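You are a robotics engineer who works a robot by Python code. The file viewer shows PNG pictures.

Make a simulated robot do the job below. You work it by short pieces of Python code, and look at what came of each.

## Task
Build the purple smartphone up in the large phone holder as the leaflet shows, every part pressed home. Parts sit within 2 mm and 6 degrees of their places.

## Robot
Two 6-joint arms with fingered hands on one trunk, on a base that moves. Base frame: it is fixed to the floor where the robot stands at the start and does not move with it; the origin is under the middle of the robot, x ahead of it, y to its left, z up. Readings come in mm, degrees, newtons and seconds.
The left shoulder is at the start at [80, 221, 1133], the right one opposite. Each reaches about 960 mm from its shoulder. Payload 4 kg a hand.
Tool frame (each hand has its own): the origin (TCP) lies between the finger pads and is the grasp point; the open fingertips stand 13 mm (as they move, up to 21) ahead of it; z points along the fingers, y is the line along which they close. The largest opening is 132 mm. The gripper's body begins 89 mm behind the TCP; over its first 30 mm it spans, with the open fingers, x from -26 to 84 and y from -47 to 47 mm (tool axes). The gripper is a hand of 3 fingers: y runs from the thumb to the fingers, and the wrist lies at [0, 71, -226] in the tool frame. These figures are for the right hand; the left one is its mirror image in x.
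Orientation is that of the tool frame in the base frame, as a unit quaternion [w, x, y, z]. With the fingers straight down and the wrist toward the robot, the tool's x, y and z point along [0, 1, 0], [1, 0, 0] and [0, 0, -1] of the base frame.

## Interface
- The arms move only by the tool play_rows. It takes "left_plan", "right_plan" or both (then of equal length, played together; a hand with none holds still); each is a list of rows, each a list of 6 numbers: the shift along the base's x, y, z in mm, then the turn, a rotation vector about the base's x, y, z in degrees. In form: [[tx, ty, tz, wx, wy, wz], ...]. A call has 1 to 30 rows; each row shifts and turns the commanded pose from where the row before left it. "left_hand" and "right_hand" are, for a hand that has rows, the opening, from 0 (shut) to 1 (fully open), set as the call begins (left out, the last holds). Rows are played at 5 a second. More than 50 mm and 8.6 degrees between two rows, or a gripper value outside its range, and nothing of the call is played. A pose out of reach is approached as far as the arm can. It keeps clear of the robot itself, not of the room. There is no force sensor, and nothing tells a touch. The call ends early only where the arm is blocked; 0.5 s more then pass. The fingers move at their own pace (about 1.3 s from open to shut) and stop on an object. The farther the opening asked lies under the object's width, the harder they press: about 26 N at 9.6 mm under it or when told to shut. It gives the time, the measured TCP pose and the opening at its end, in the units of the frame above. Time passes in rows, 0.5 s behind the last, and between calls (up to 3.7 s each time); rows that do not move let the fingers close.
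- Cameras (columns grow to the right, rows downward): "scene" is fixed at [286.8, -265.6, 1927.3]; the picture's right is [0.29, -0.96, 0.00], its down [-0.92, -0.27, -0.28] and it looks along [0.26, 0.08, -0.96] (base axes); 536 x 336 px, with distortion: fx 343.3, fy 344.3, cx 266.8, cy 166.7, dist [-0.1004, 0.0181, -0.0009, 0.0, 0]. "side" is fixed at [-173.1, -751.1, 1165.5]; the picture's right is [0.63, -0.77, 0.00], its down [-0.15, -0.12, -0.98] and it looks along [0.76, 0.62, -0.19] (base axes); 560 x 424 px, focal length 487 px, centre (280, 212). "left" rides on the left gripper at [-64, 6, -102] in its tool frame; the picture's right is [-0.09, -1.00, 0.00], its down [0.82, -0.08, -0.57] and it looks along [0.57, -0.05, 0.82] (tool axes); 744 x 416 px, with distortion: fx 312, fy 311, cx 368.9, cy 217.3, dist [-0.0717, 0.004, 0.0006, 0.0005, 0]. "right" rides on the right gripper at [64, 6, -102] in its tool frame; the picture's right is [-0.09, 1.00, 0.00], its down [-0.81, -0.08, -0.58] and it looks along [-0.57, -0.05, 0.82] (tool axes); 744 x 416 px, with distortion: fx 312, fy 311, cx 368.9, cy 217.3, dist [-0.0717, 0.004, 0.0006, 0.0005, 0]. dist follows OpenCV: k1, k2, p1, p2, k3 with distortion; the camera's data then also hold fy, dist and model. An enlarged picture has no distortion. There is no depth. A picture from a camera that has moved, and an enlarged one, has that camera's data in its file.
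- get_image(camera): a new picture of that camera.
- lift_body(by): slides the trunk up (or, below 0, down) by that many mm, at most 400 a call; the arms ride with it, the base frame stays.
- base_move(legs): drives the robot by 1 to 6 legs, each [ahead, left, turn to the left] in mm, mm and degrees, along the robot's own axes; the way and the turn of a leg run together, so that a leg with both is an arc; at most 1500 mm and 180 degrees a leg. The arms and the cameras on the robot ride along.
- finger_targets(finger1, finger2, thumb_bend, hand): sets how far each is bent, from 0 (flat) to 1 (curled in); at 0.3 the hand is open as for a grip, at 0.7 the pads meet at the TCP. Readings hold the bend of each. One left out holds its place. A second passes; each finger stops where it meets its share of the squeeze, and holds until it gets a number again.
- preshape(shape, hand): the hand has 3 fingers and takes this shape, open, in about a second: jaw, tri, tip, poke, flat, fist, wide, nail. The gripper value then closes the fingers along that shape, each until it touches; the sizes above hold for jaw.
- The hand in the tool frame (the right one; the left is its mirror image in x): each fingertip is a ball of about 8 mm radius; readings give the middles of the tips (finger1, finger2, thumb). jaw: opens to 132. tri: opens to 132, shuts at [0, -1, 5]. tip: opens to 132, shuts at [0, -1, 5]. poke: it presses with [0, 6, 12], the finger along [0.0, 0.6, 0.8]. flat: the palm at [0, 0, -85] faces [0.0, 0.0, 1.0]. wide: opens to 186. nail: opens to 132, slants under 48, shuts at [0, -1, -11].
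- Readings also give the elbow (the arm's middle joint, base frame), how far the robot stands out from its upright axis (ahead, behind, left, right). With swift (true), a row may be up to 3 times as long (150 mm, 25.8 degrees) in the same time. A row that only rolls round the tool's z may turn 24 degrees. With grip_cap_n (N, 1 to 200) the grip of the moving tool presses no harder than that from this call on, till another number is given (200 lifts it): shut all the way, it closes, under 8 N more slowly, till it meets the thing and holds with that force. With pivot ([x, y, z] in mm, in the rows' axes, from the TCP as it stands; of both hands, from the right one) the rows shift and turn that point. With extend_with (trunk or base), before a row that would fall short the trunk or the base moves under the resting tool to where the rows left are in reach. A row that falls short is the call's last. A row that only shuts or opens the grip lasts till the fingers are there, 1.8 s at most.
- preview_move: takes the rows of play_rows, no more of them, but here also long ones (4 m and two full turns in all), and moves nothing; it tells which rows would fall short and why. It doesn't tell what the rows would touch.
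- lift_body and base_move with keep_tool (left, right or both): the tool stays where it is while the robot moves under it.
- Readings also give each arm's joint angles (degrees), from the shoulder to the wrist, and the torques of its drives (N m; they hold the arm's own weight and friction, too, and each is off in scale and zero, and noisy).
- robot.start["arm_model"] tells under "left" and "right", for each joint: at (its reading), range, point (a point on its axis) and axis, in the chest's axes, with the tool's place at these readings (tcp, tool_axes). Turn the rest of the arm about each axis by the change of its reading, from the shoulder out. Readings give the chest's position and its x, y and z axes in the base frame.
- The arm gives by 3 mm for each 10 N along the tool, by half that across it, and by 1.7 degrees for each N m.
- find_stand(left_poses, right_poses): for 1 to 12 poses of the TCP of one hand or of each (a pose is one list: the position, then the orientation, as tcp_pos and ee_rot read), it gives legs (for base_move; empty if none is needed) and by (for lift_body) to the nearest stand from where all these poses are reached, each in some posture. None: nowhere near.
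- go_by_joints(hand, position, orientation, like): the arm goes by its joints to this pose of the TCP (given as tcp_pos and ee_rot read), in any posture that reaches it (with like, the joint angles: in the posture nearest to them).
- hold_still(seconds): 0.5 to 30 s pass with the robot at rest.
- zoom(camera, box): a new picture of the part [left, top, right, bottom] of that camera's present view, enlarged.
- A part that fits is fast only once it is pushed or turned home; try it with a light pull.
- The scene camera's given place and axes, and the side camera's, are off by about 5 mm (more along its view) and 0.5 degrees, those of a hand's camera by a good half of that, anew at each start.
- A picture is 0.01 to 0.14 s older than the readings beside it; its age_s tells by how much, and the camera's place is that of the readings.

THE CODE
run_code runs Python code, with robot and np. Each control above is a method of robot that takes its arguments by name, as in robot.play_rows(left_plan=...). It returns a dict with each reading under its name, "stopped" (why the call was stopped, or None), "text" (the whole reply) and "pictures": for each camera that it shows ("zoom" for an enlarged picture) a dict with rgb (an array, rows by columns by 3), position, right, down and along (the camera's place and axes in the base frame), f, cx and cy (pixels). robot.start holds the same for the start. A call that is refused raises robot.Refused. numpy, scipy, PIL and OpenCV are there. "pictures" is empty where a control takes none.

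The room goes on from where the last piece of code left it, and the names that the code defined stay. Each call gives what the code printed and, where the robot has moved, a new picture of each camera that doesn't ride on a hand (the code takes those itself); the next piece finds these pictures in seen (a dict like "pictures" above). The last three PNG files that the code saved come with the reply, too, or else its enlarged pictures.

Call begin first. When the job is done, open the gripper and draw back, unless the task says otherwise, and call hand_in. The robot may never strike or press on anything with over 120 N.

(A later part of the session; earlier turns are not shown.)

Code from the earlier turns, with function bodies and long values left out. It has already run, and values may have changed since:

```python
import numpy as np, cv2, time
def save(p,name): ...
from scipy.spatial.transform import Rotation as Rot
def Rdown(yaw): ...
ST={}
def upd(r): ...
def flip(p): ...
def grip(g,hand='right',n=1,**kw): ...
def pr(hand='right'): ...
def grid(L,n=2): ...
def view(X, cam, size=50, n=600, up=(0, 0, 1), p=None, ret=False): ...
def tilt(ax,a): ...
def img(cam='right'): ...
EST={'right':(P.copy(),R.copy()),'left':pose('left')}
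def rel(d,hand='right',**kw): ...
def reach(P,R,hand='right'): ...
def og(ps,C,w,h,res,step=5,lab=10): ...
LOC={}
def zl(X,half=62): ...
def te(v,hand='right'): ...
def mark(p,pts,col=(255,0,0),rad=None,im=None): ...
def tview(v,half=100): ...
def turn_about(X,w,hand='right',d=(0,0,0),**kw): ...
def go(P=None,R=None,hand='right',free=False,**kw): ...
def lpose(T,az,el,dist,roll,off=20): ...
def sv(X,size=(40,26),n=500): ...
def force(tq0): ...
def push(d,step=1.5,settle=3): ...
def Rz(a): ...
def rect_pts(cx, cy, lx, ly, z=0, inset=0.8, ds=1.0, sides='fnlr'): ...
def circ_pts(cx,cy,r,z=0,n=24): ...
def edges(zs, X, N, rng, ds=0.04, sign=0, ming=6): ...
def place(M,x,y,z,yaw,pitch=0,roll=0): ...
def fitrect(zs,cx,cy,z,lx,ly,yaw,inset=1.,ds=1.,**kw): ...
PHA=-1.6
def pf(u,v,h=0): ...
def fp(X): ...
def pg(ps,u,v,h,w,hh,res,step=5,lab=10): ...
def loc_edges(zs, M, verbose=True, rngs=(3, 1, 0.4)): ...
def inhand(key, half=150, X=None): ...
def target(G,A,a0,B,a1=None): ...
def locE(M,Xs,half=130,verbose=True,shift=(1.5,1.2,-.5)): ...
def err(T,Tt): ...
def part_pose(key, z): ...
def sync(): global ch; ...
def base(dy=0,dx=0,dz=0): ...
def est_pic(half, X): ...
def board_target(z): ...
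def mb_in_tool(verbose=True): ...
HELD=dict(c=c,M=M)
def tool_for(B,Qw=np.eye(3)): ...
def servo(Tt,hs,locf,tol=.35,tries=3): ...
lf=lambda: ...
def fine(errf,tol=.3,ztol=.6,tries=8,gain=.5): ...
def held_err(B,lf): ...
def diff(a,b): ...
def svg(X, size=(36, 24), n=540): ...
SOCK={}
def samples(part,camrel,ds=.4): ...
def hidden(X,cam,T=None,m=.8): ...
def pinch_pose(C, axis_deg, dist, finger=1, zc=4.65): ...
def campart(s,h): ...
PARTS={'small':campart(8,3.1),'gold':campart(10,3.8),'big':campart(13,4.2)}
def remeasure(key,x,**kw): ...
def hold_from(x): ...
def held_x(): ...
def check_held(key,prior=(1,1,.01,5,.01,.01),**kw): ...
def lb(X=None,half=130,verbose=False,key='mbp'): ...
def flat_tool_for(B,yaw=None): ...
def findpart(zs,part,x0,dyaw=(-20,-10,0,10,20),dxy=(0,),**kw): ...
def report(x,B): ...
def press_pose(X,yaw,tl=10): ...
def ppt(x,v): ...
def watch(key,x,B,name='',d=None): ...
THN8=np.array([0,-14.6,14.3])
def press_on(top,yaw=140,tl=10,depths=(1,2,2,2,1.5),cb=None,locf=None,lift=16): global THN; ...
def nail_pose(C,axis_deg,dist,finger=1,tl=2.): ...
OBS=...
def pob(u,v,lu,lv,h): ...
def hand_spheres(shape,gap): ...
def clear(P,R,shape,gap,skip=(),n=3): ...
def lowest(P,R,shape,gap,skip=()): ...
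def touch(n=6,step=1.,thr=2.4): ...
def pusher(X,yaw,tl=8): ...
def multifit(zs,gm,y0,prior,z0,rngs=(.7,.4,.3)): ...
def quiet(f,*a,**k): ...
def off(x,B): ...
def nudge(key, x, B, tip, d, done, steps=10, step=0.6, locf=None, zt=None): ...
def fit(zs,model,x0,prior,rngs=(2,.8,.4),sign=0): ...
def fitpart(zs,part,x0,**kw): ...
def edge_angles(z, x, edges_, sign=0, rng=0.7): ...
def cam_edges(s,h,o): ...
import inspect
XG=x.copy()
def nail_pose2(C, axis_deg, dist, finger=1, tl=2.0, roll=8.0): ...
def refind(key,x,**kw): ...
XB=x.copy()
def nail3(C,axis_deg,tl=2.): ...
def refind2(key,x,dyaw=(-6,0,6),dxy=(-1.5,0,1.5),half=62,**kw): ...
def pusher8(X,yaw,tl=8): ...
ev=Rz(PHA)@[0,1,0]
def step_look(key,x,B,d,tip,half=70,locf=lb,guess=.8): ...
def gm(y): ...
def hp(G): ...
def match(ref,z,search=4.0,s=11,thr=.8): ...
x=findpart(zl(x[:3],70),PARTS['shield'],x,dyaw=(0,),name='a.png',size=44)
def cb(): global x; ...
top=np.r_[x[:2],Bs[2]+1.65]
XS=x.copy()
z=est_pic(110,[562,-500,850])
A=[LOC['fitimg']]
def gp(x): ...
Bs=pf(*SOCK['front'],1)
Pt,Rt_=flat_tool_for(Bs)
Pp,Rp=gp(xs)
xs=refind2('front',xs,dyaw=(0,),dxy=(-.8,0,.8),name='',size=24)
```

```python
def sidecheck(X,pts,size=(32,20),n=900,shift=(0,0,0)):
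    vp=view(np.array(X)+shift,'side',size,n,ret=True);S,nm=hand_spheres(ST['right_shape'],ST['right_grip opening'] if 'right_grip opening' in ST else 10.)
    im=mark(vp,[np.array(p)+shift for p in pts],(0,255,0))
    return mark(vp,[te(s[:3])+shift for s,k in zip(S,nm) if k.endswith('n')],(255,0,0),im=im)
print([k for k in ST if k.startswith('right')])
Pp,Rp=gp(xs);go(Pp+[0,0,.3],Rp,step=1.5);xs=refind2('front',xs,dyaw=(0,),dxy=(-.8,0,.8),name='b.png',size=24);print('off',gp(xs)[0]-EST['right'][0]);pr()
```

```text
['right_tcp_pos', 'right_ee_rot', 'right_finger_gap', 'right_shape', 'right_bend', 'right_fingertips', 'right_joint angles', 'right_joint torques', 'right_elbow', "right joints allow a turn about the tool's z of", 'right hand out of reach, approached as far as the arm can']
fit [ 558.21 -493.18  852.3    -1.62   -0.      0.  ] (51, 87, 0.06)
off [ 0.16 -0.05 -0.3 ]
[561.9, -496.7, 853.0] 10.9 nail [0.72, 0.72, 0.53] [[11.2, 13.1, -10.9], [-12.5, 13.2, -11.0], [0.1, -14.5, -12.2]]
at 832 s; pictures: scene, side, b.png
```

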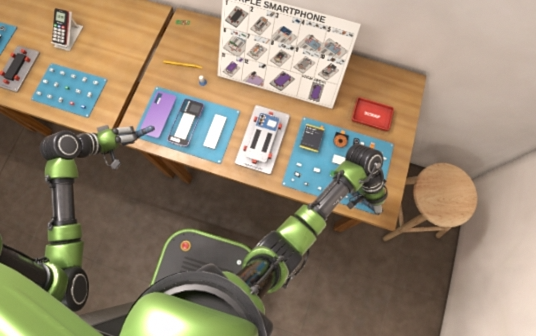

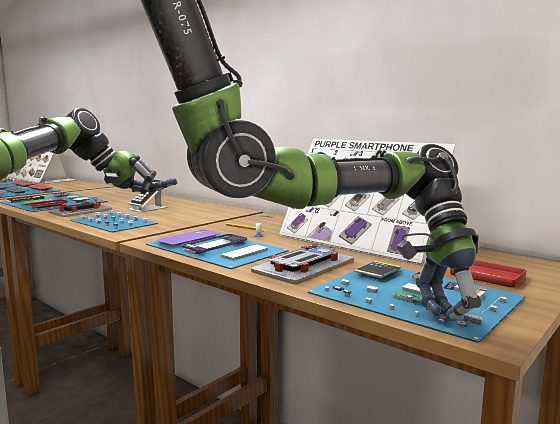

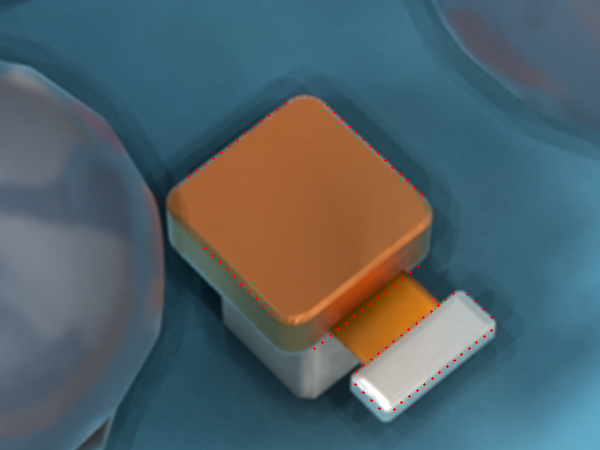

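```python
def sidecheck(X,pts,size=(32,20),n=960,shift=(0,0,0)):
    shift=np.array(shift,float);vp=view(np.array(X)+shift,'side',size,n,ret=True);S,nm=hand_spheres(ST['right_shape'],ST['right_finger_gap'])
    im=mark(vp,[np.array(p)+shift for p in pts],(0,255,0))
    return mark(vp,[te(s[:3])+shift for s,k in zip(S,nm) if k.endswith('n')],(255,0,0),im=im)
def corners(x,lx,ly,zs): return [ppt(x,[a*lx/2,b*ly/2,z]) for a in(-1,1) for b in(-1,1) for z in zs]
save(sidecheck(xs[:3]+[0,0,3],corners(xs,7.4,7.4,(0,2.8)),size=(40,22)),'a.png')
```

```text
at 832 s; pictures: a.png
```

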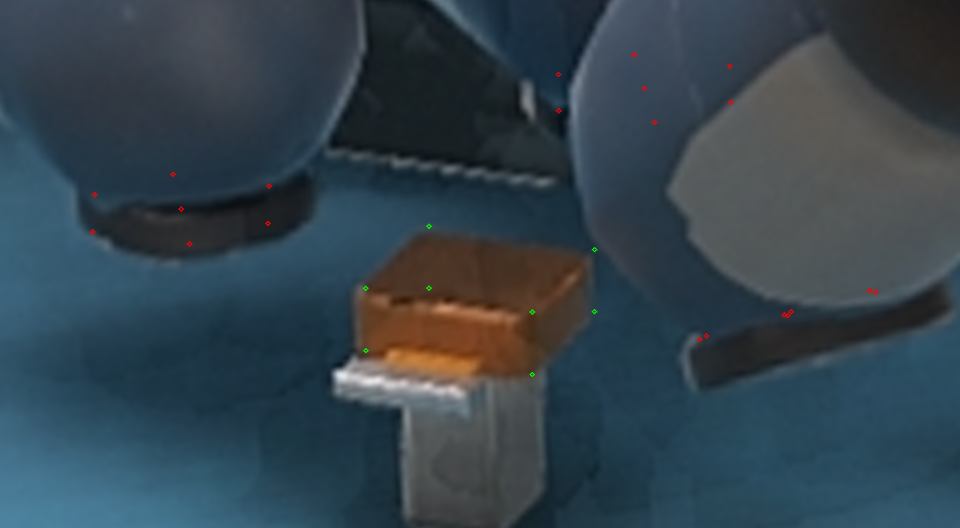

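```python
src=inspect.getsource(hand_spheres).replace("NT=[(-y+3,-2),(-y,-3.3),(-y-3,-4.8)]","NT=[(-y+3,-1.2),(-y-1,-2.5),(-y-6,-4.2)]")
exec(src)
def gp(x): return nail_pose2(x[:3]+[-.3,0,1.0],90+x[3],21.5,1,tl=5,roll=0)
Pp,Rp=gp(xs);go(Pp,Rp,step=1.5);xs=refind2('front',xs,dyaw=(0,),dxy=(0,));print('off',gp(xs)[0]-EST['right'][0])
B=[sidecheck(xs[:3]+[0,0,3],corners(xs,7.4,7.4,(0,2.8)),size=(36,20),n=600)]
grip(0.0,grip_cap_n=4,n=1);grip(0.,n=3);pr()
xg=refind2('front',xs,dyaw=(-12,-6,0,6),dxy=(-1,0,1),name='',size=24);A=[LOC['fitimg']];B.append(sv(xs[:3]+[0,0,3],(36,20),600));hold_from(xg)
save(np.vstack([grid(A+A),grid(B)]),'a.png')
```

```text
fit [ 557.67 -492.98  852.3    -1.63   -0.      0.  ] (58, 90, 0.033)
off [-0.53  0.2   0.  ]
[562.3, -497.4, 851.4] 0.0 nail [0.74, 0.77, 0.6] [[11.6, 7.8, -10.4], [-11.8, 3.8, -11.8], [-0.4, -7.0, -11.3]]
fit [ 557.89 -493.82  852.3   -29.08   -0.      0.  ] (20, 41, 0.059)
in tool [ 5.64 -0.43 -0.46]
at 835 s; pictures: scene, side, a.png
```

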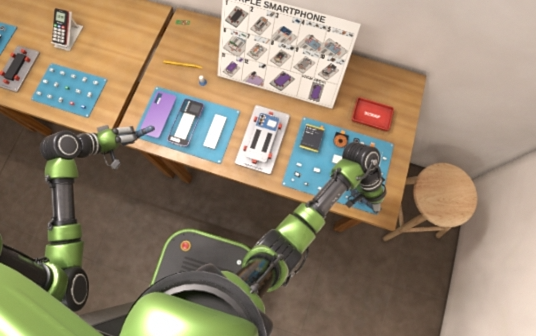

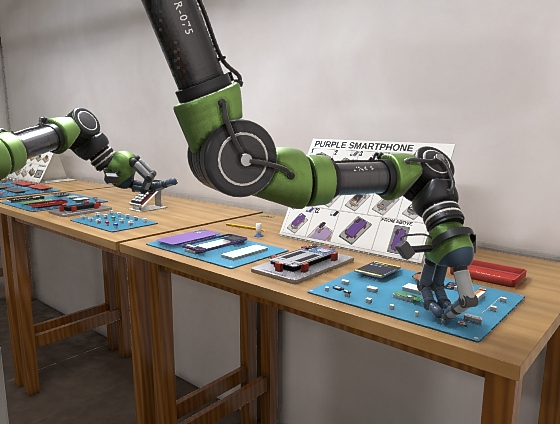

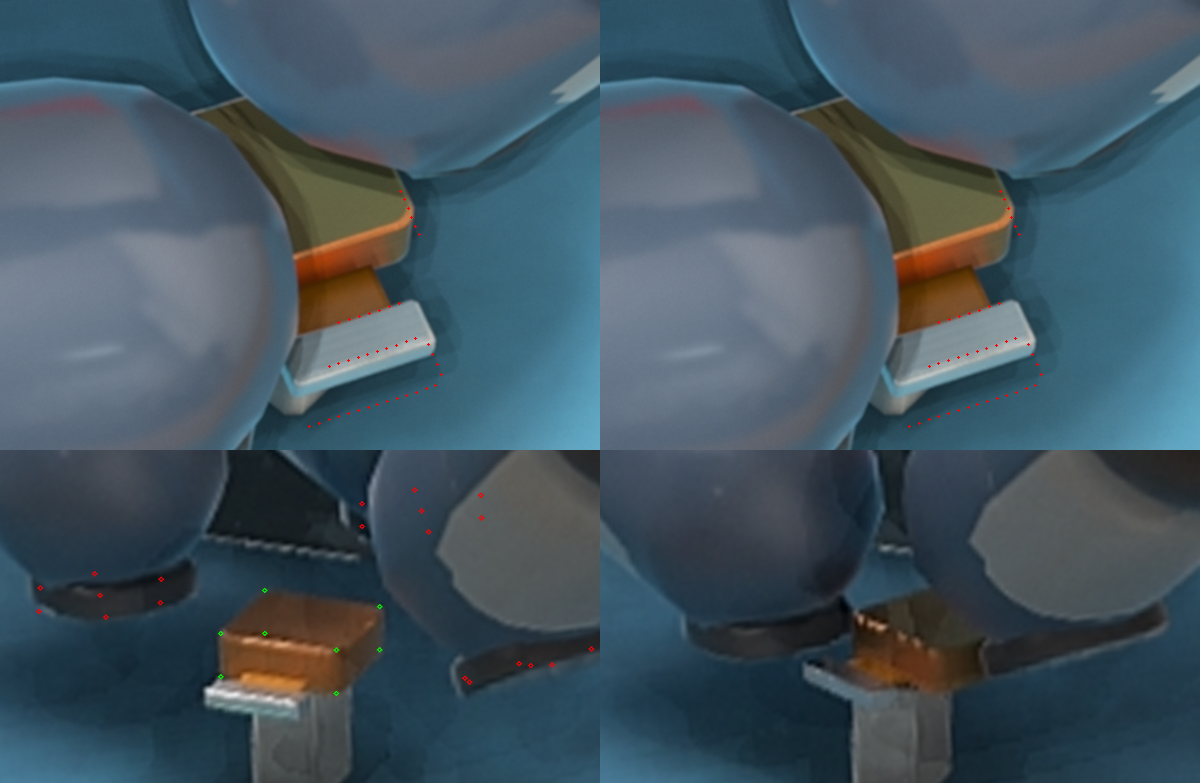

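```python
PARTS['fronth']=dict(h=2.8,boxes=[(0,0,8,8,2.8,2.8,1.2,'fnr'),(-7.3,0,2.2,6,1,1,.4,'fnlr'),(-5.1,0,2.2,4,.3,.3,.3,'r')])
rel([0,0,7],step=3.5);pr()
z=est_pic(62,te(HELD['c']));x0=held_x()
x=findpart(z,PARTS['fronth'],x0+[1.2,0,0,0,0,0],dyaw=(-4,0,4),dxy=(-1,0,1),name='',size=20);A=[LOC['fitimg']]
x=fitpart(z,PARTS['fronth'],x,prior=(1,1,.7,5,10,10),rngs=(.6,.4,.3),name='',size=20);A.append(LOC['fitimg']);hold_from(x)
save(grid(A),'a.png');save(sidecheck(x[:3]+[0,0,2],corners(x,7.4,7.4,(0,2.8)),size=(30,18),n=900),'b.png')
```

```text
[562.8, -496.0, 858.4] 0.0 nail [0.74, 0.77, 0.6] [[11.6, 7.8, -10.4], [-11.8, 3.8, -11.8], [-0.4, -7.0, -11.3]]
fit [ 559.27 -494.84  859.29  -28.24   -0.06    0.07] (26, 36, 0.024)
fit [ 558.93 -494.76  859.17  -29.72    4.97   -2.26] (23, 36, 0.01)
in tool [ 4.25 -0.58 -0.32]
at 836 s; pictures: scene, side, a.png, b.png
```

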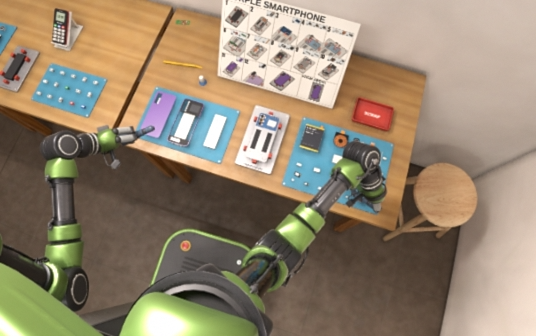

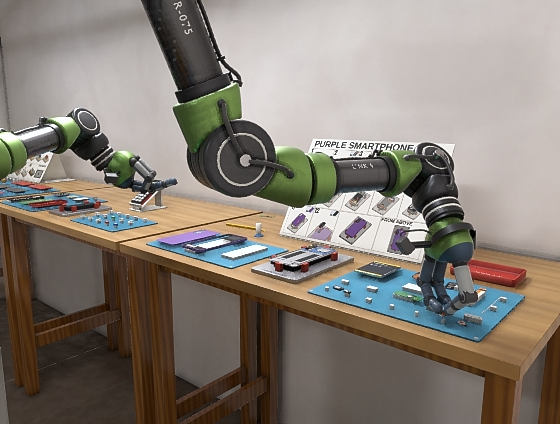

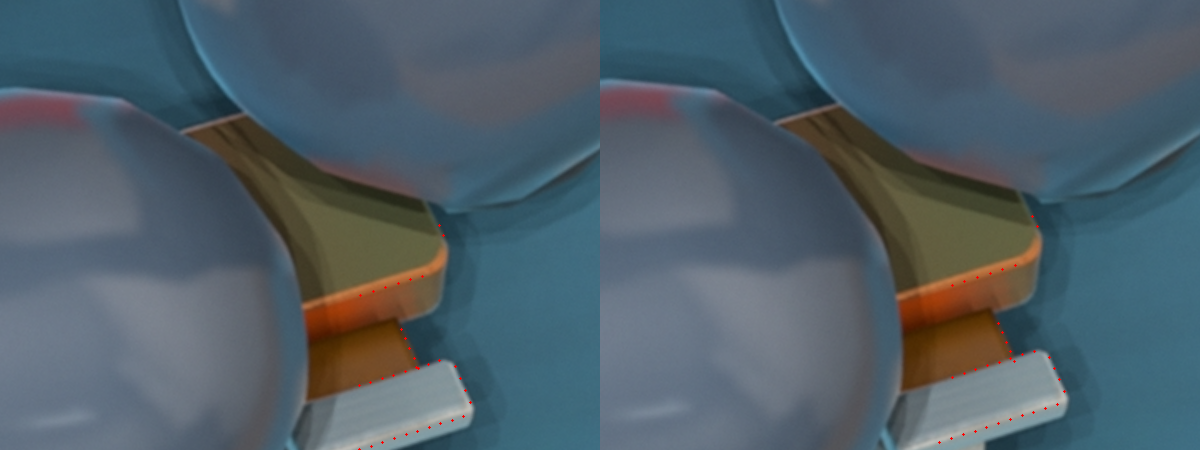

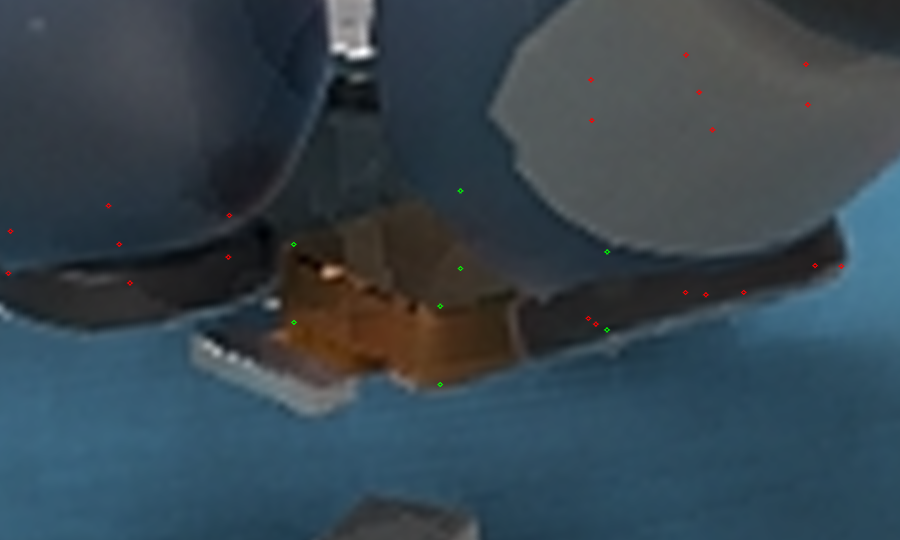

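```python
x=fitpart(z,PARTS['fronth'],x*[1,1,1,1,.5,.5],prior=(1,1,.3,5,1,1),rngs=(.5,.4,.3));hold_from(x)
Pt,Rt_=flat_tool_for(Bs);print(Pt,reach(Pt,Rt_)[0],reach(Pt+[0,0,20],Rt_)[0],Rot.from_matrix(Rt_@Rdown(90).T).as_rotvec(degrees=True))
for g in (-2,4,8): print(g,lowest(Pt,Rt_,'nail',g),clear(Pt,Rt_,'nail',g,n=4))
rel([0,0,34],step=8);go(Pt+[0,0,18],Rt_,step=15);pr();lb(verbose=True)
x=check_held('fronth',prior=(1,1,.3,5,2,2),name='a.png',size=20,rngs=(.8,.5,.3));save(flip(img()),'b.png')
```

```text
fit [ 559.11 -494.85  859.14  -29.26    2.76   -1.2 ] (23, 36, 0.015)
in tool [ 4.05 -0.55 -0.29]
[ 748.99 -161.87  867.07] 18.89224316292679 15.644916868304719 [-3.52 -2.43 -7.86]
-2 (0.75, (-0.0, 'shield', 'f1n')) [(-0.8, 'shield', 'f1n'), (0.3, 'board', 'thn'), (1.3, 'floor', 'thn'), (1.5, 'wallT', 'thn')]
4 (1.0, (0.0, 'shield', 'f1n')) [(-1.0, 'shield', 'f1n'), (0.5, 'board', 'thn'), (0.9, 'wallR', 'thn'), (1.5, 'floor', 'thn')]
8 (1.25, (0.2, 'shield', 'f1n')) [(-1.1, 'shield', 'f1n'), (0.6, 'board', 'thn'), (1.1, 'wallR', 'thn'), (1.2, 'big', 'f1')]
[749.7, -161.8, 885.5] 0.0 nail [0.74, 0.77, 0.6] [[11.6, 7.8, -10.4], [-11.8, 3.8, -11.8], [-0.4, -7.0, -11.3]]
loc n 100 [ 1.13  0.88 -0.76 -0.04 -0.06 -0.05] res 0.019
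fit [ 746.34 -161.    884.62   -1.26   -0.34   -0.87] (19, 36, 0.009)
in tool [ 4.04 -0.5  -0.28]
at 843 s; pictures: scene, side, a.png, b.png
```

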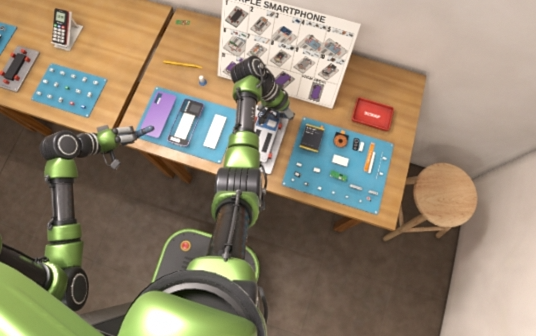

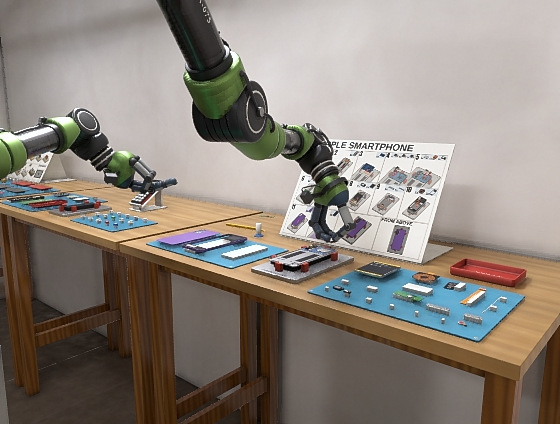

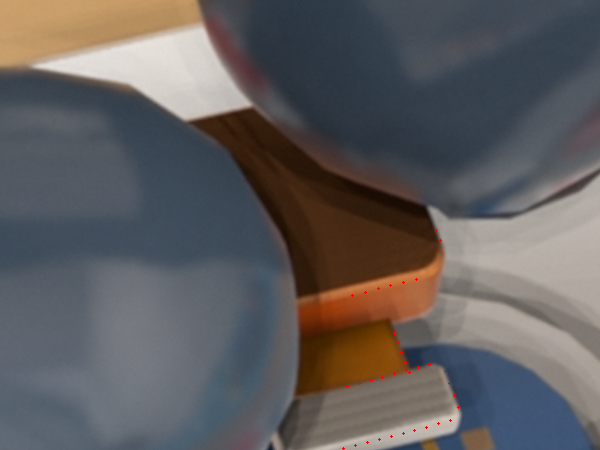

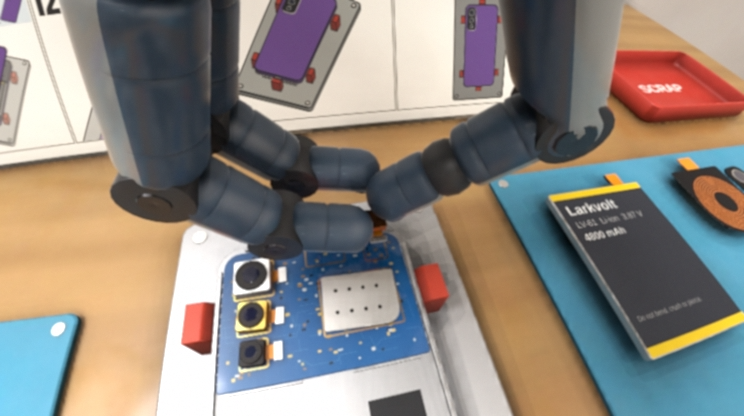

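```python
Pt,Rt_=flat_tool_for(Bs,PHA);go(Pt+[0,0,5],Rt_,step=3);lb();tq=ST['right_joint torques'];go(Pt+[0,0,1.3],Rt_,step=1.5);print(force(tq))
ok=fine(lambda:held_err(Bs+[0,0,.9],lb),tol=.42,ztol=.5,gain=.6);print(force(tq))
x=check_held('fronth',prior=(1,1,.3,5,2,2),name='',size=24,rngs=(.8,.5,.3));report(x,Bs);A=[LOC['fitimg']]
grip(0.,n=3,grip_cap_n=1.5);pr();lb();x=check_held('fronth',prior=(1,1,.3,5,2,2),name='',size=24,rngs=(.8,.5,.3));report(x,Bs);A.append(LOC['fitimg'])
save(grid(A),'a.png');save(sv(Bs+[0,0,3],(36,22),900),'b.png')
```

```text
1.1068668249652198
  e [-0.21  0.31 -0.88];  e [-0.35  0.23 -0.06]; ok
0.945600989979509
fit [ 745.23 -162.21  868.11   -2.99    1.23    0.02] (35, 36, 0.014)
in tool [ 4.04 -0.61 -0.23]
off u,v [ 0.34 -0.35] yaw -1.4
[748.6, -161.8, 867.1] 0.0 nail [0.75, 0.76, 0.6] [[11.9, 7.7, -11.5], [-11.1, 4.2, -11.3], [-0.6, -8.1, -10.2]]
fit [ 745.04 -162.75  868.2    -4.72    1.55    0.71] (27, 36, 0.015)
in tool [ 4.12 -1.26 -0.19]
off u,v [ 0.17 -0.9 ] yaw -3.1
at 848 s; pictures: scene, side, a.png, b.png
```

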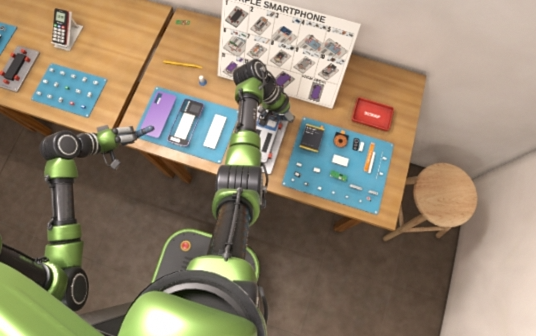

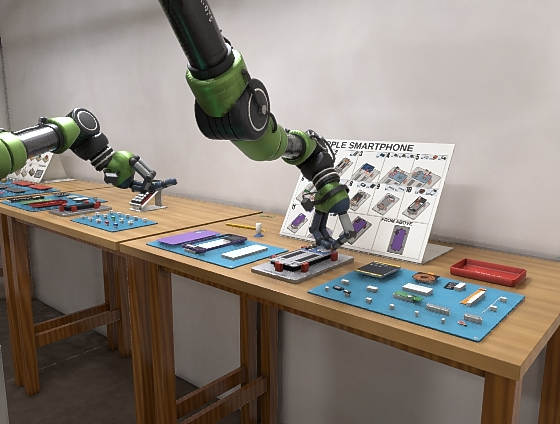

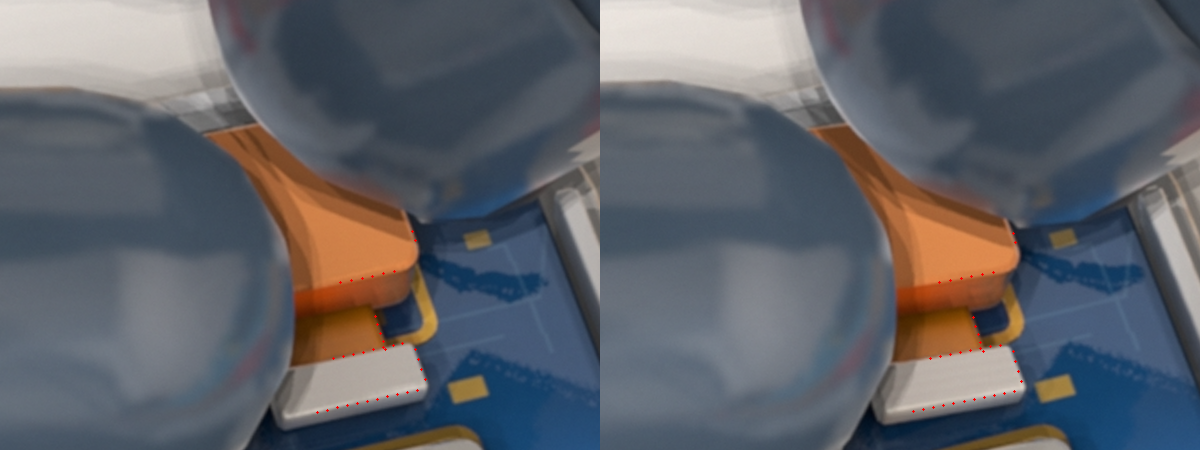

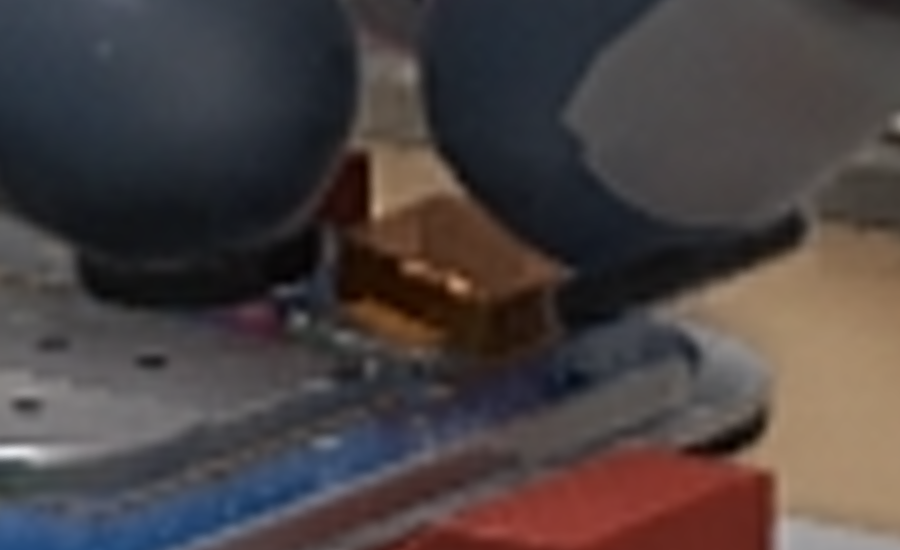

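```python
turn_about(te(HELD['c']),[0,0,4.0],d=(0,.8,0),astep=2);lb()
ok=fine(lambda:held_err(Bs+[0,.2,.7],lb),tol=.42,ztol=.5,gain=.6)
x=check_held('fronth',prior=(1,1,.3,5,2,2),name='',size=24,rngs=(.8,.5,.3));report(x,Bs);A=[LOC['fitimg']]
grip(.05,n=4);pr();rel([0,0,20],step=4);grip(.25);lb(verbose=True);x=findpart(zl(Bs,62),PARTS['front'],np.r_[Bs,PHA],dyaw=(-12,-6,0,6,12),dxy=(-1.2,0,1.2),name='',size=24);report(x,Bs);A.append(LOC['fitimg'])
save(grid(A),'a.png')
```

```text
e [-0.04  0.29 -0.5 ]; ok
fit [ 744.86 -161.92  868.36   -1.16    1.81    1.04] (36, 44, 0.012)
in tool [ 4.2  -1.25 -0.15]
off u,v [-0.04 -0.08] yaw 0.4
[748.0, -160.3, 867.4] 7.0 nail [0.73, 0.73, 0.55] [[12.0, 12.1, -9.8], [-12.2, 10.4, -11.4], [0.4, -13.0, -11.8]]
loc n 102 [ 0.02  0.53  0.16 -0.01 -0.04 -0.11] res 0.02
fit [ 745.22 -162.2   867.2     4.06   -0.     -0.  ] (79, 92, 0.035)
off u,v [ 0.33 -0.34] yaw 5.7
at 854 s; pictures: scene, side, a.png
```

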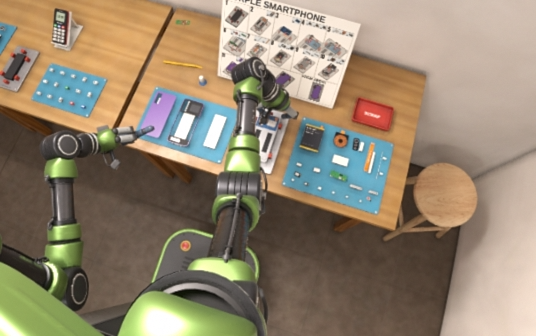

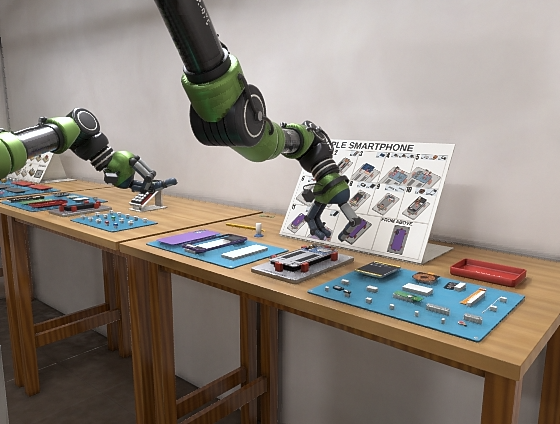

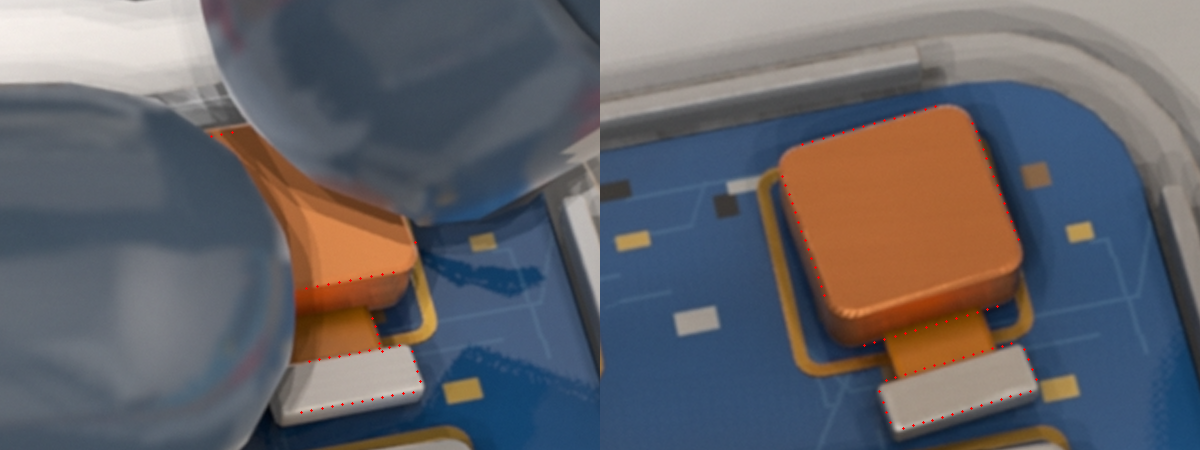

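```python
Rprev=EST['right'][1].copy();Rn=Rz(-5.5)@Rprev;cc=np.array([4.2,-1.0,-.15])
grip(.05);Xp=np.r_[x[:2],Bs[2]+.8];Pn=Xp-Rn@cc;print(clear(Pn,Rn,'nail',7,n=4),clear(Pn,Rn,'nail',-1,n=4))
go(Pn+[0,0,6],Rn,step=4);lb();go(Pn+[0,0,.6],Rn,step=1.5)
ok=fine(lambda:(lb() and Xp-te(cc)),tol=.42,ztol=.45,gain=.6)
B=[sv(Bs+[0,0,3],(30,20),600)]
grip(0.,n=6,grip_cap_n=1.5);pr();lb();x1=findpart(zl(Bs,62),PARTS['fronth'],x,dyaw=(-12,-8,-4,0),dxy=(-.7,0,.7),name='',size=24);report(x1,Bs);A=[LOC['fitimg']];B.append(sv(Bs+[0,0,3],(30,20),600))
save(np.vstack([grid(A+A),grid(B)]),'a.png')
```

```text
[(0.1, 'shield', 'f1n'), (1.3, 'board', 'thn'), (1.7, 'wallR', 'thn'), (2.3, 'floor', 'thn')] [(0.3, 'shield', 'f1n'), (1.2, 'board', 'thn'), (2.1, 'wallT', 'thn'), (2.2, 'floor', 'thn')]
  e [ 0.71 -0.24 -0.06];  e [ 0.5  -0.31 -0.2 ];  e [ 0.09  0.66 -0.34];  e [-1.06  0.27  0.53];  e [ 0.12 -0.38  0.17]; ok
[749.2, -161.5, 868.7] 0.0 nail [0.76, 0.76, 0.6] [[11.6, 4.9, -11.2], [-11.7, 5.2, -11.3], [0.2, -6.4, -12.4]]
fit [ 745.12 -160.43  867.2     3.89   -0.      0.  ] (8, 8, 0.009)
off u,v [0.18 1.42] yaw 5.5
at 863 s; pictures: scene, side, a.png
```

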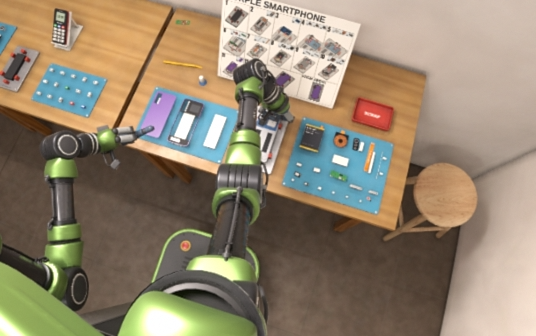

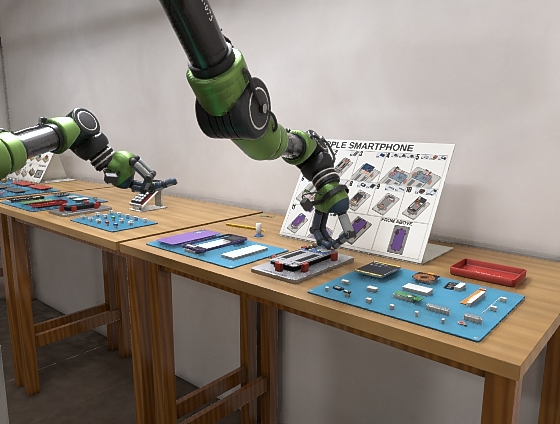

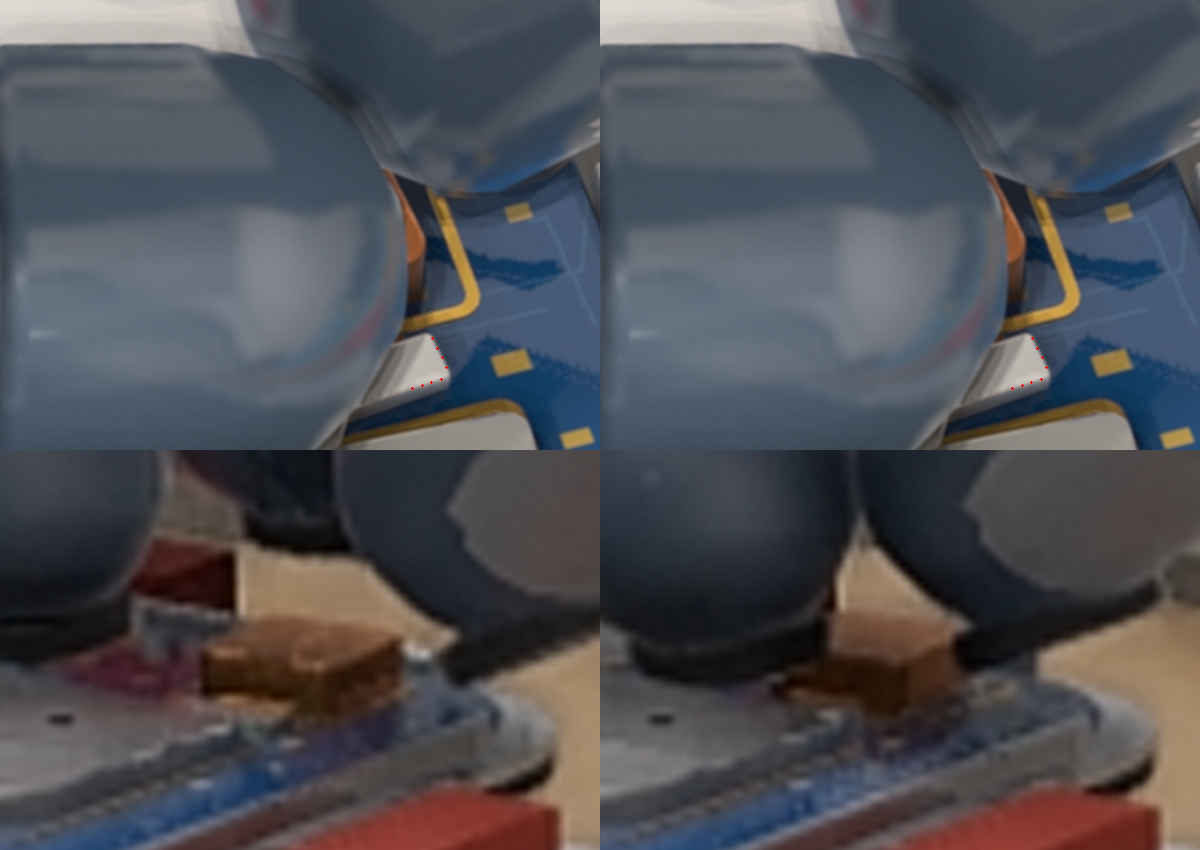

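```python
grip(.06,n=4);rel([0,0,18],step=4);grip(.25);lb(verbose=True);x=findpart(zl(Bs,62),PARTS['front'],x1,dyaw=(-12,-6,0,6,12),dxy=(-1.2,0,1.2),name='a.png',size=24);report(x,Bs)
```

```text
loc n 98 [-0.23  0.1   0.01 -0.02 -0.08 -0.09] res 0.02
fit [ 745.15 -160.42  867.2     4.2    -0.     -0.  ] (81, 92, 0.038)
off u,v [0.22 1.44] yaw 5.8
at 867 s; pictures: scene, side, a.png
```

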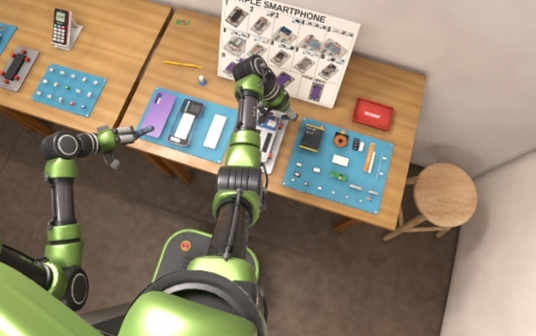

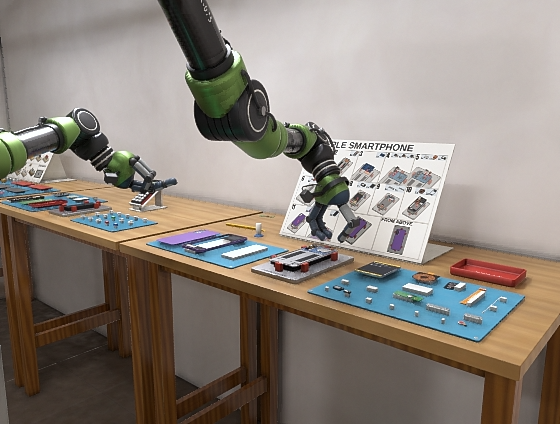

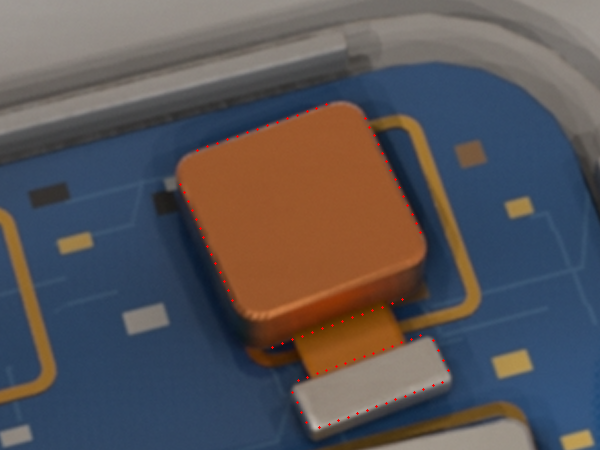

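```python
OBS['front']=(x[0],x[1],8,8,x[3],Bs[2]+2.8)
grip(.2);NF=np.array([12,21.6-5,-3.]);R=Rdown(83)@tilt('x',4)
Xn=ppt(x,[2.2,4+1.8,1.5]);Pn=Xn-R@NF;print(fp(Xn),clear(Pn,R,'nail',26,n=5))
go(Pn+[0,0,7],R,step=5);lb();go(Pn+[0,0,.2],R,step=1.5);lb();print(fp(te(NF)));pr()
A=[]
for k in range(7):
    o=off(x,Bs)
    if o[2]<1.5 or o[1]<-.6: break
    x=step_look('front',x,Bs,-ev*.6+[0,0,(2.5-fp(te(NF))[2])*.4],NF,guess=.4,half=62);A.append(LOC['fitimg'])
save(grid(A[-3:],3),'a.png');save(sv(Bs+[0,0,3],(30,20),700),'b.png')
```

```text
[ 74.62 -16.89   2.5 ] [(-0.2, 'wallT', 'f1n'), (0.5, 'board', 'f1n'), (0.8, 'front', 'f1n'), (1.5, 'floor', 'f1n'), (2.4, 'cl5', 'f1')]
[ 75.23 -18.27   2.37]
[756.7, -173.3, 866.3] 27.8 nail [0.67, 0.67, 0.48] [[12.5, 20.3, -11.2], [-12.1, 20.9, -11.3], [-0.3, -22.1, -12.5]]
part [0.22 1.41 5.79] tip-part [2.59 4.41 1.34]
part [-0.13  0.19  4.52] tip-part [2.34 4.39 1.38]
part [-0.13  0.15  4.55] tip-part [2.42 4.49 1.43]
part [-0.14  0.14  4.51] tip-part [2.44 4.49 1.42]
part [-0.43 -1.04  3.17] tip-part [2.1  4.41 1.46]
at 876 s; pictures: scene, side, a.png, b.png
```

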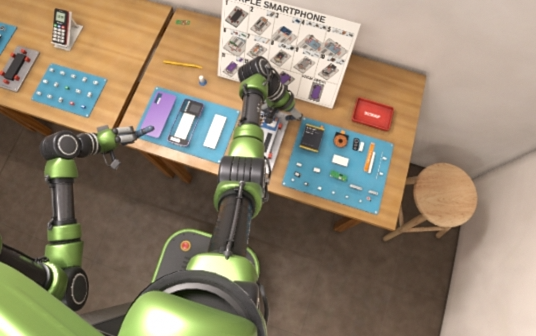

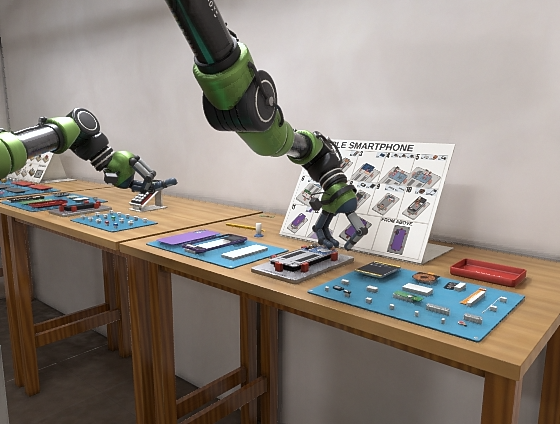

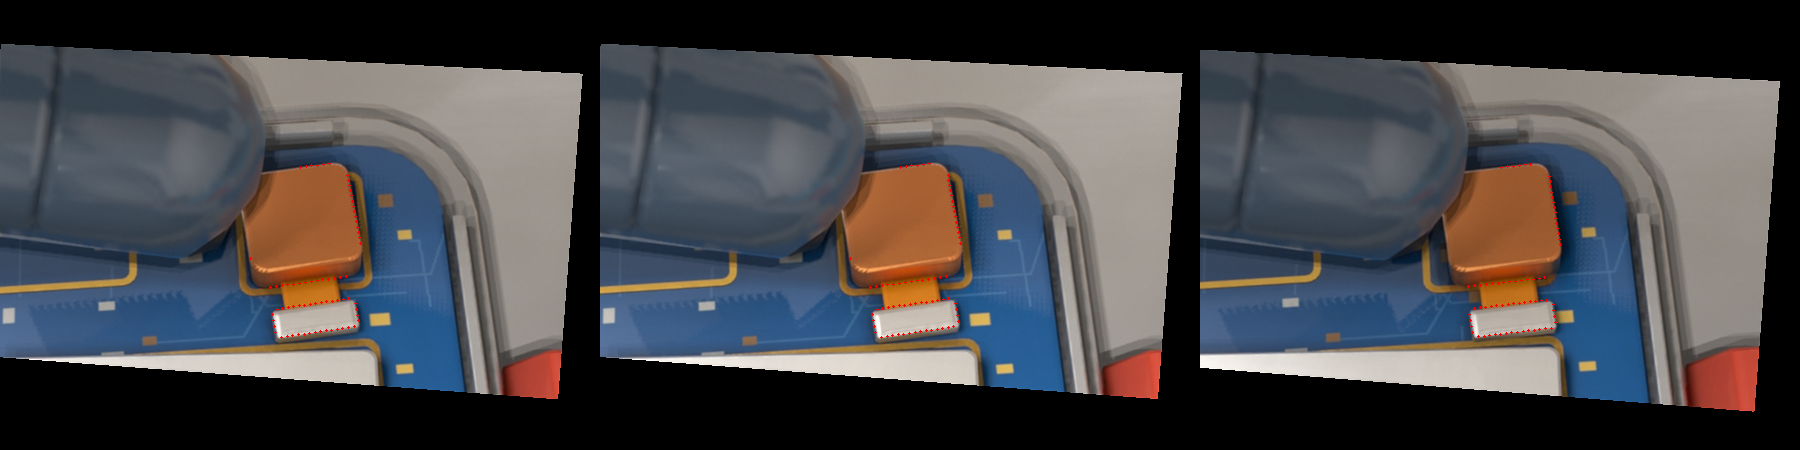

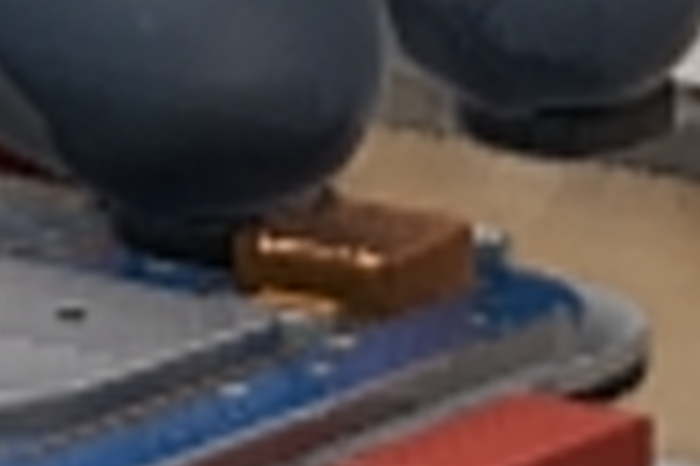

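```python
push(list(ev*1.5+[0,0,1]));push([0,0,7],step=2);rel([0,0,24],step=8);upd(robot.preshape(shape='jaw',hand='right'))
x=watch('front',x,Bs,name='');OBS['front']=(x[0],x[1],8,8,x[3],Bs[2]+2.8)
top=np.r_[(x[:2]+Bs[:2])/2,Bs[2]+2.8];THN=THN8;Pp,Rp=press_pose(top,140,12);print(clear(Pp,Rp,'jaw',10.6,skip=('front',)))
go(Pp+[0,0,16],Rp,step=8,right_hand=.08)
press_on(top,140,12)
grip(.3);lb();x=findpart(zl(Bs,62),PARTS['front'],np.r_[Bs,x[3]],dyaw=(0,),dxy=(-.7,0,.7),name='a.png',size=24);report(x,Bs);XF=x.copy()
```

```text
fit [ 744.49 -162.83  867.2     1.71   -0.     -0.  ] (75, 92, 0.035)
off u,v [-0.38 -1.  ] yaw 3.3
[(2.7, 'board', 'thn'), (3.7, 'floor', 'thn'), (4.0, 'wallT', 'thn')]
depth 1 F 3.4 | depth 3 F 5.3 | depth 5 F 9.5 | depth 7 F 13.4 | depth 8.5 F 15.6 | fit [ 743.47 -160.62  867.2     1.94   -0.      0.  ] (47, 92, 0.019)
off u,v [-1.46  1.18] yaw 3.5
at 898 s; pictures: scene, side, a.png
```

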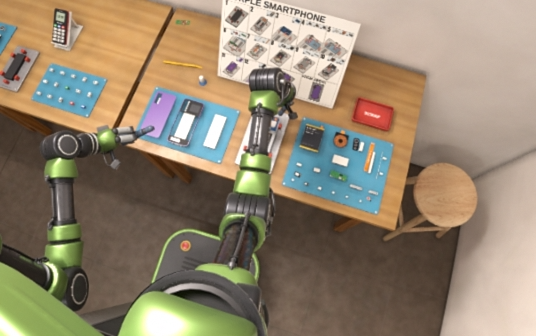

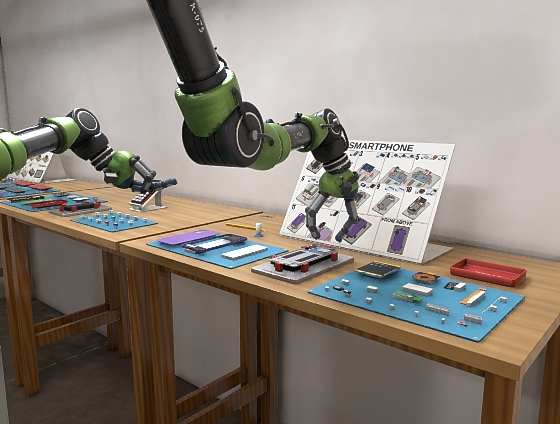

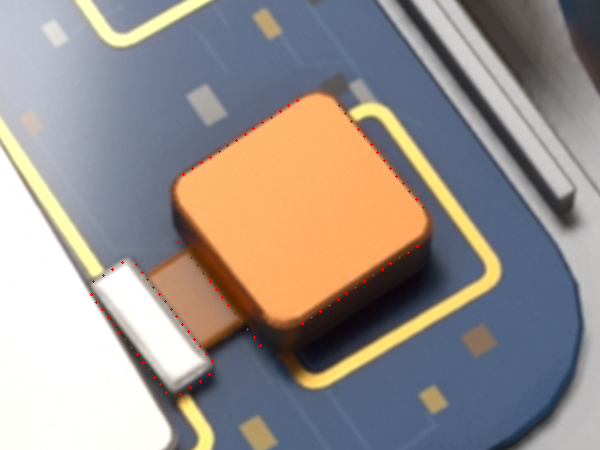

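```python
A=[]
def cb():
    global x
    keep=EST['right'];lb();tip=te(THN8);x=quiet(findpart,zl(x[:3],62),PARTS['front'],x,dyaw=(0,),dxy=(-.8,0,.8),name='',size=24);print(off(x,Bs),'tip',fp(tip)-fp(Bs),ST['right_fingertips'][2]);EST['right']=keep;A.append(LOC['fitimg'])
top=np.r_[x[:2],Bs[2]+2.8]+[.8,-.3,0];grip(.08)
press_on(top,yaw=110,tl=8,depths=(.5,1,1),cb=cb,lift=12);cb();save(grid(A,2),'a.png')
```

```text
depth 0.5 F 5.8 | [-0.27  0.21  3.36] tip [0.18 0.25 4.24] [0.3, -14.3, 4.6]
depth 1.5 F 6.3 | [-0.21  0.16  3.78] tip [0.18 0.13 3.69] [0.3, -14.3, 4.6]
depth 2.5 F 6.6 | [-0.17  0.21  4.08] tip [ 0.26 -0.08  3.97] [0.3, -14.3, 4.6]
[-0.11 -0.15  1.69] tip [-1.1   0.27 17.55] [0.3, -14.3, 4.6]
at 910 s; pictures: scene, side, a.png
```

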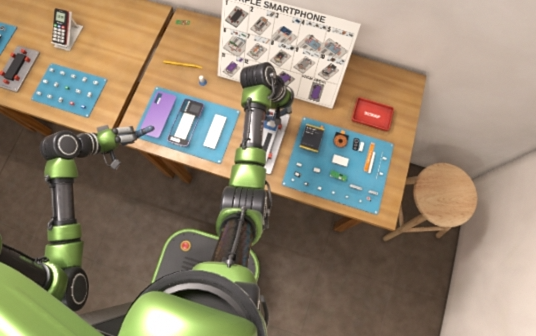

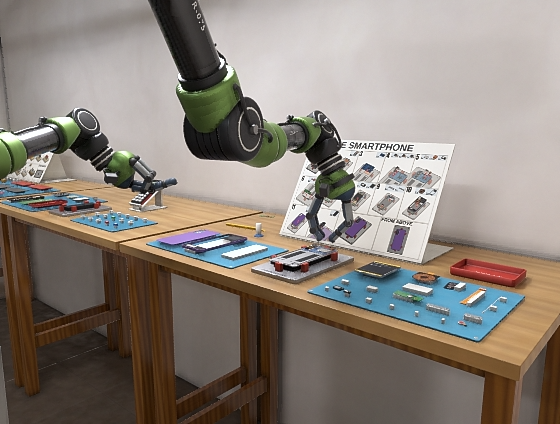

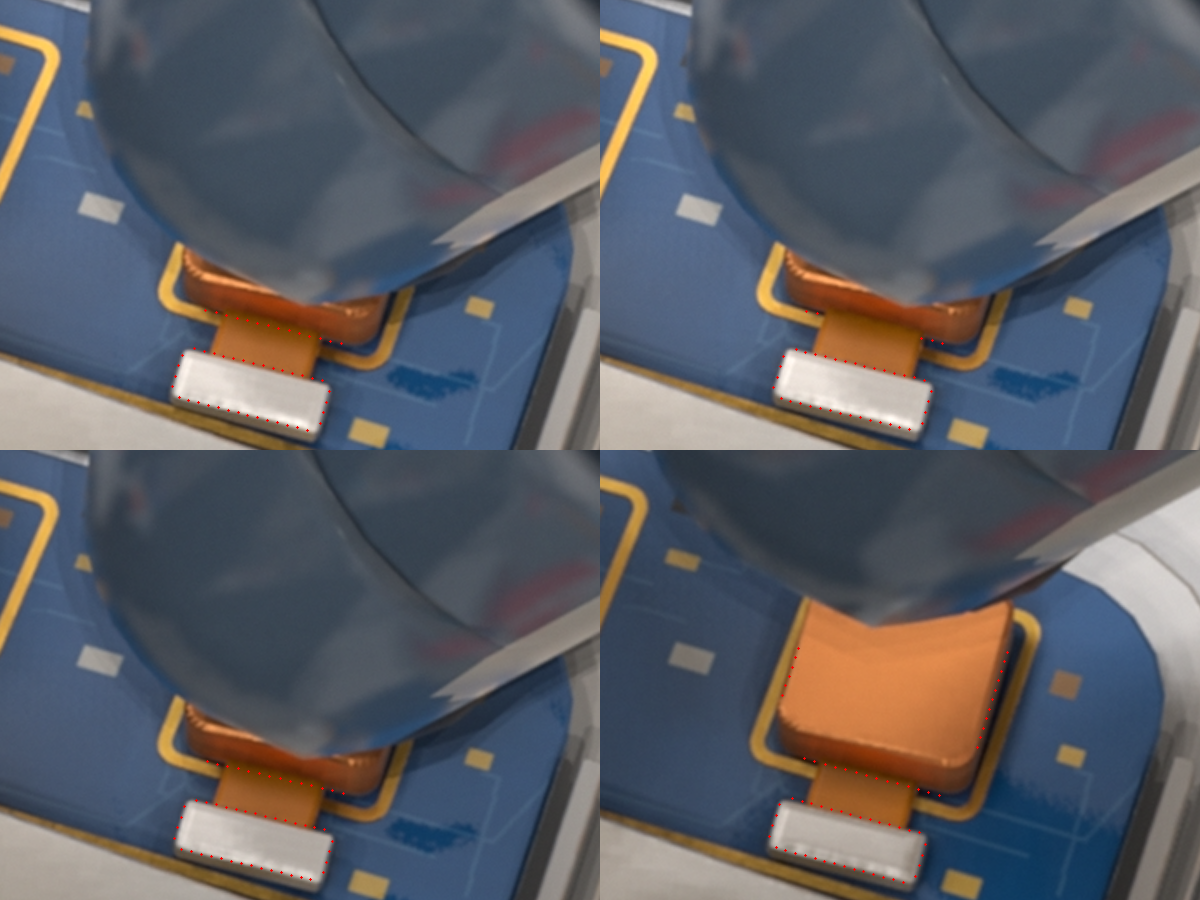

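```python
THN8=np.array([0,-14.9,15.1]);A=[]
top=np.r_[x[:2],Bs[2]+2.8]
press_on(top,yaw=110,tl=7,depths=(2,2,1.5),cb=cb,lift=18);grip(.35);cb();XF=x.copy();OBS['front']=(x[0],x[1],8,8,x[3],Bs[2]+2.8)
for k,xx in (('shield',XS),('gold',XG),('big',XB)):
    xx=quiet(fitpart,zl(xx[:3],70),PARTS[k],xx,rngs=(1.2,.6,.3));print(k,off(xx,pf(*SOCK[k],1)))
save(pg(LOC['z'],56,0,2,80,56,.08),'a.png')
```

```text
depth 2 F 2.7 | [-0.19  0.19  4.02] tip [ 0.27 -0.56  2.88] [0.3, -14.3, 4.6]
depth 4 F 7.8 | [-0.18  0.15  3.83] tip [ 0.3  -0.72  2.76] [0.3, -14.3, 4.6]
depth 5.5 F 9.5 | [-0.19  0.13  3.63] tip [ 0.27 -0.66  2.51] [0.3, -14.3, 4.6]
[-0.1   0.22  3.95] tip [-0.33 -1.02 24.06] [-0.2, -30.9, 3.5]
shield [-0.08  0.06 -2.83]
gold [-0.14  0.13 -3.82]
big [-0.41  0.02  2.14]
at 921 s; pictures: scene, side, a.png
```

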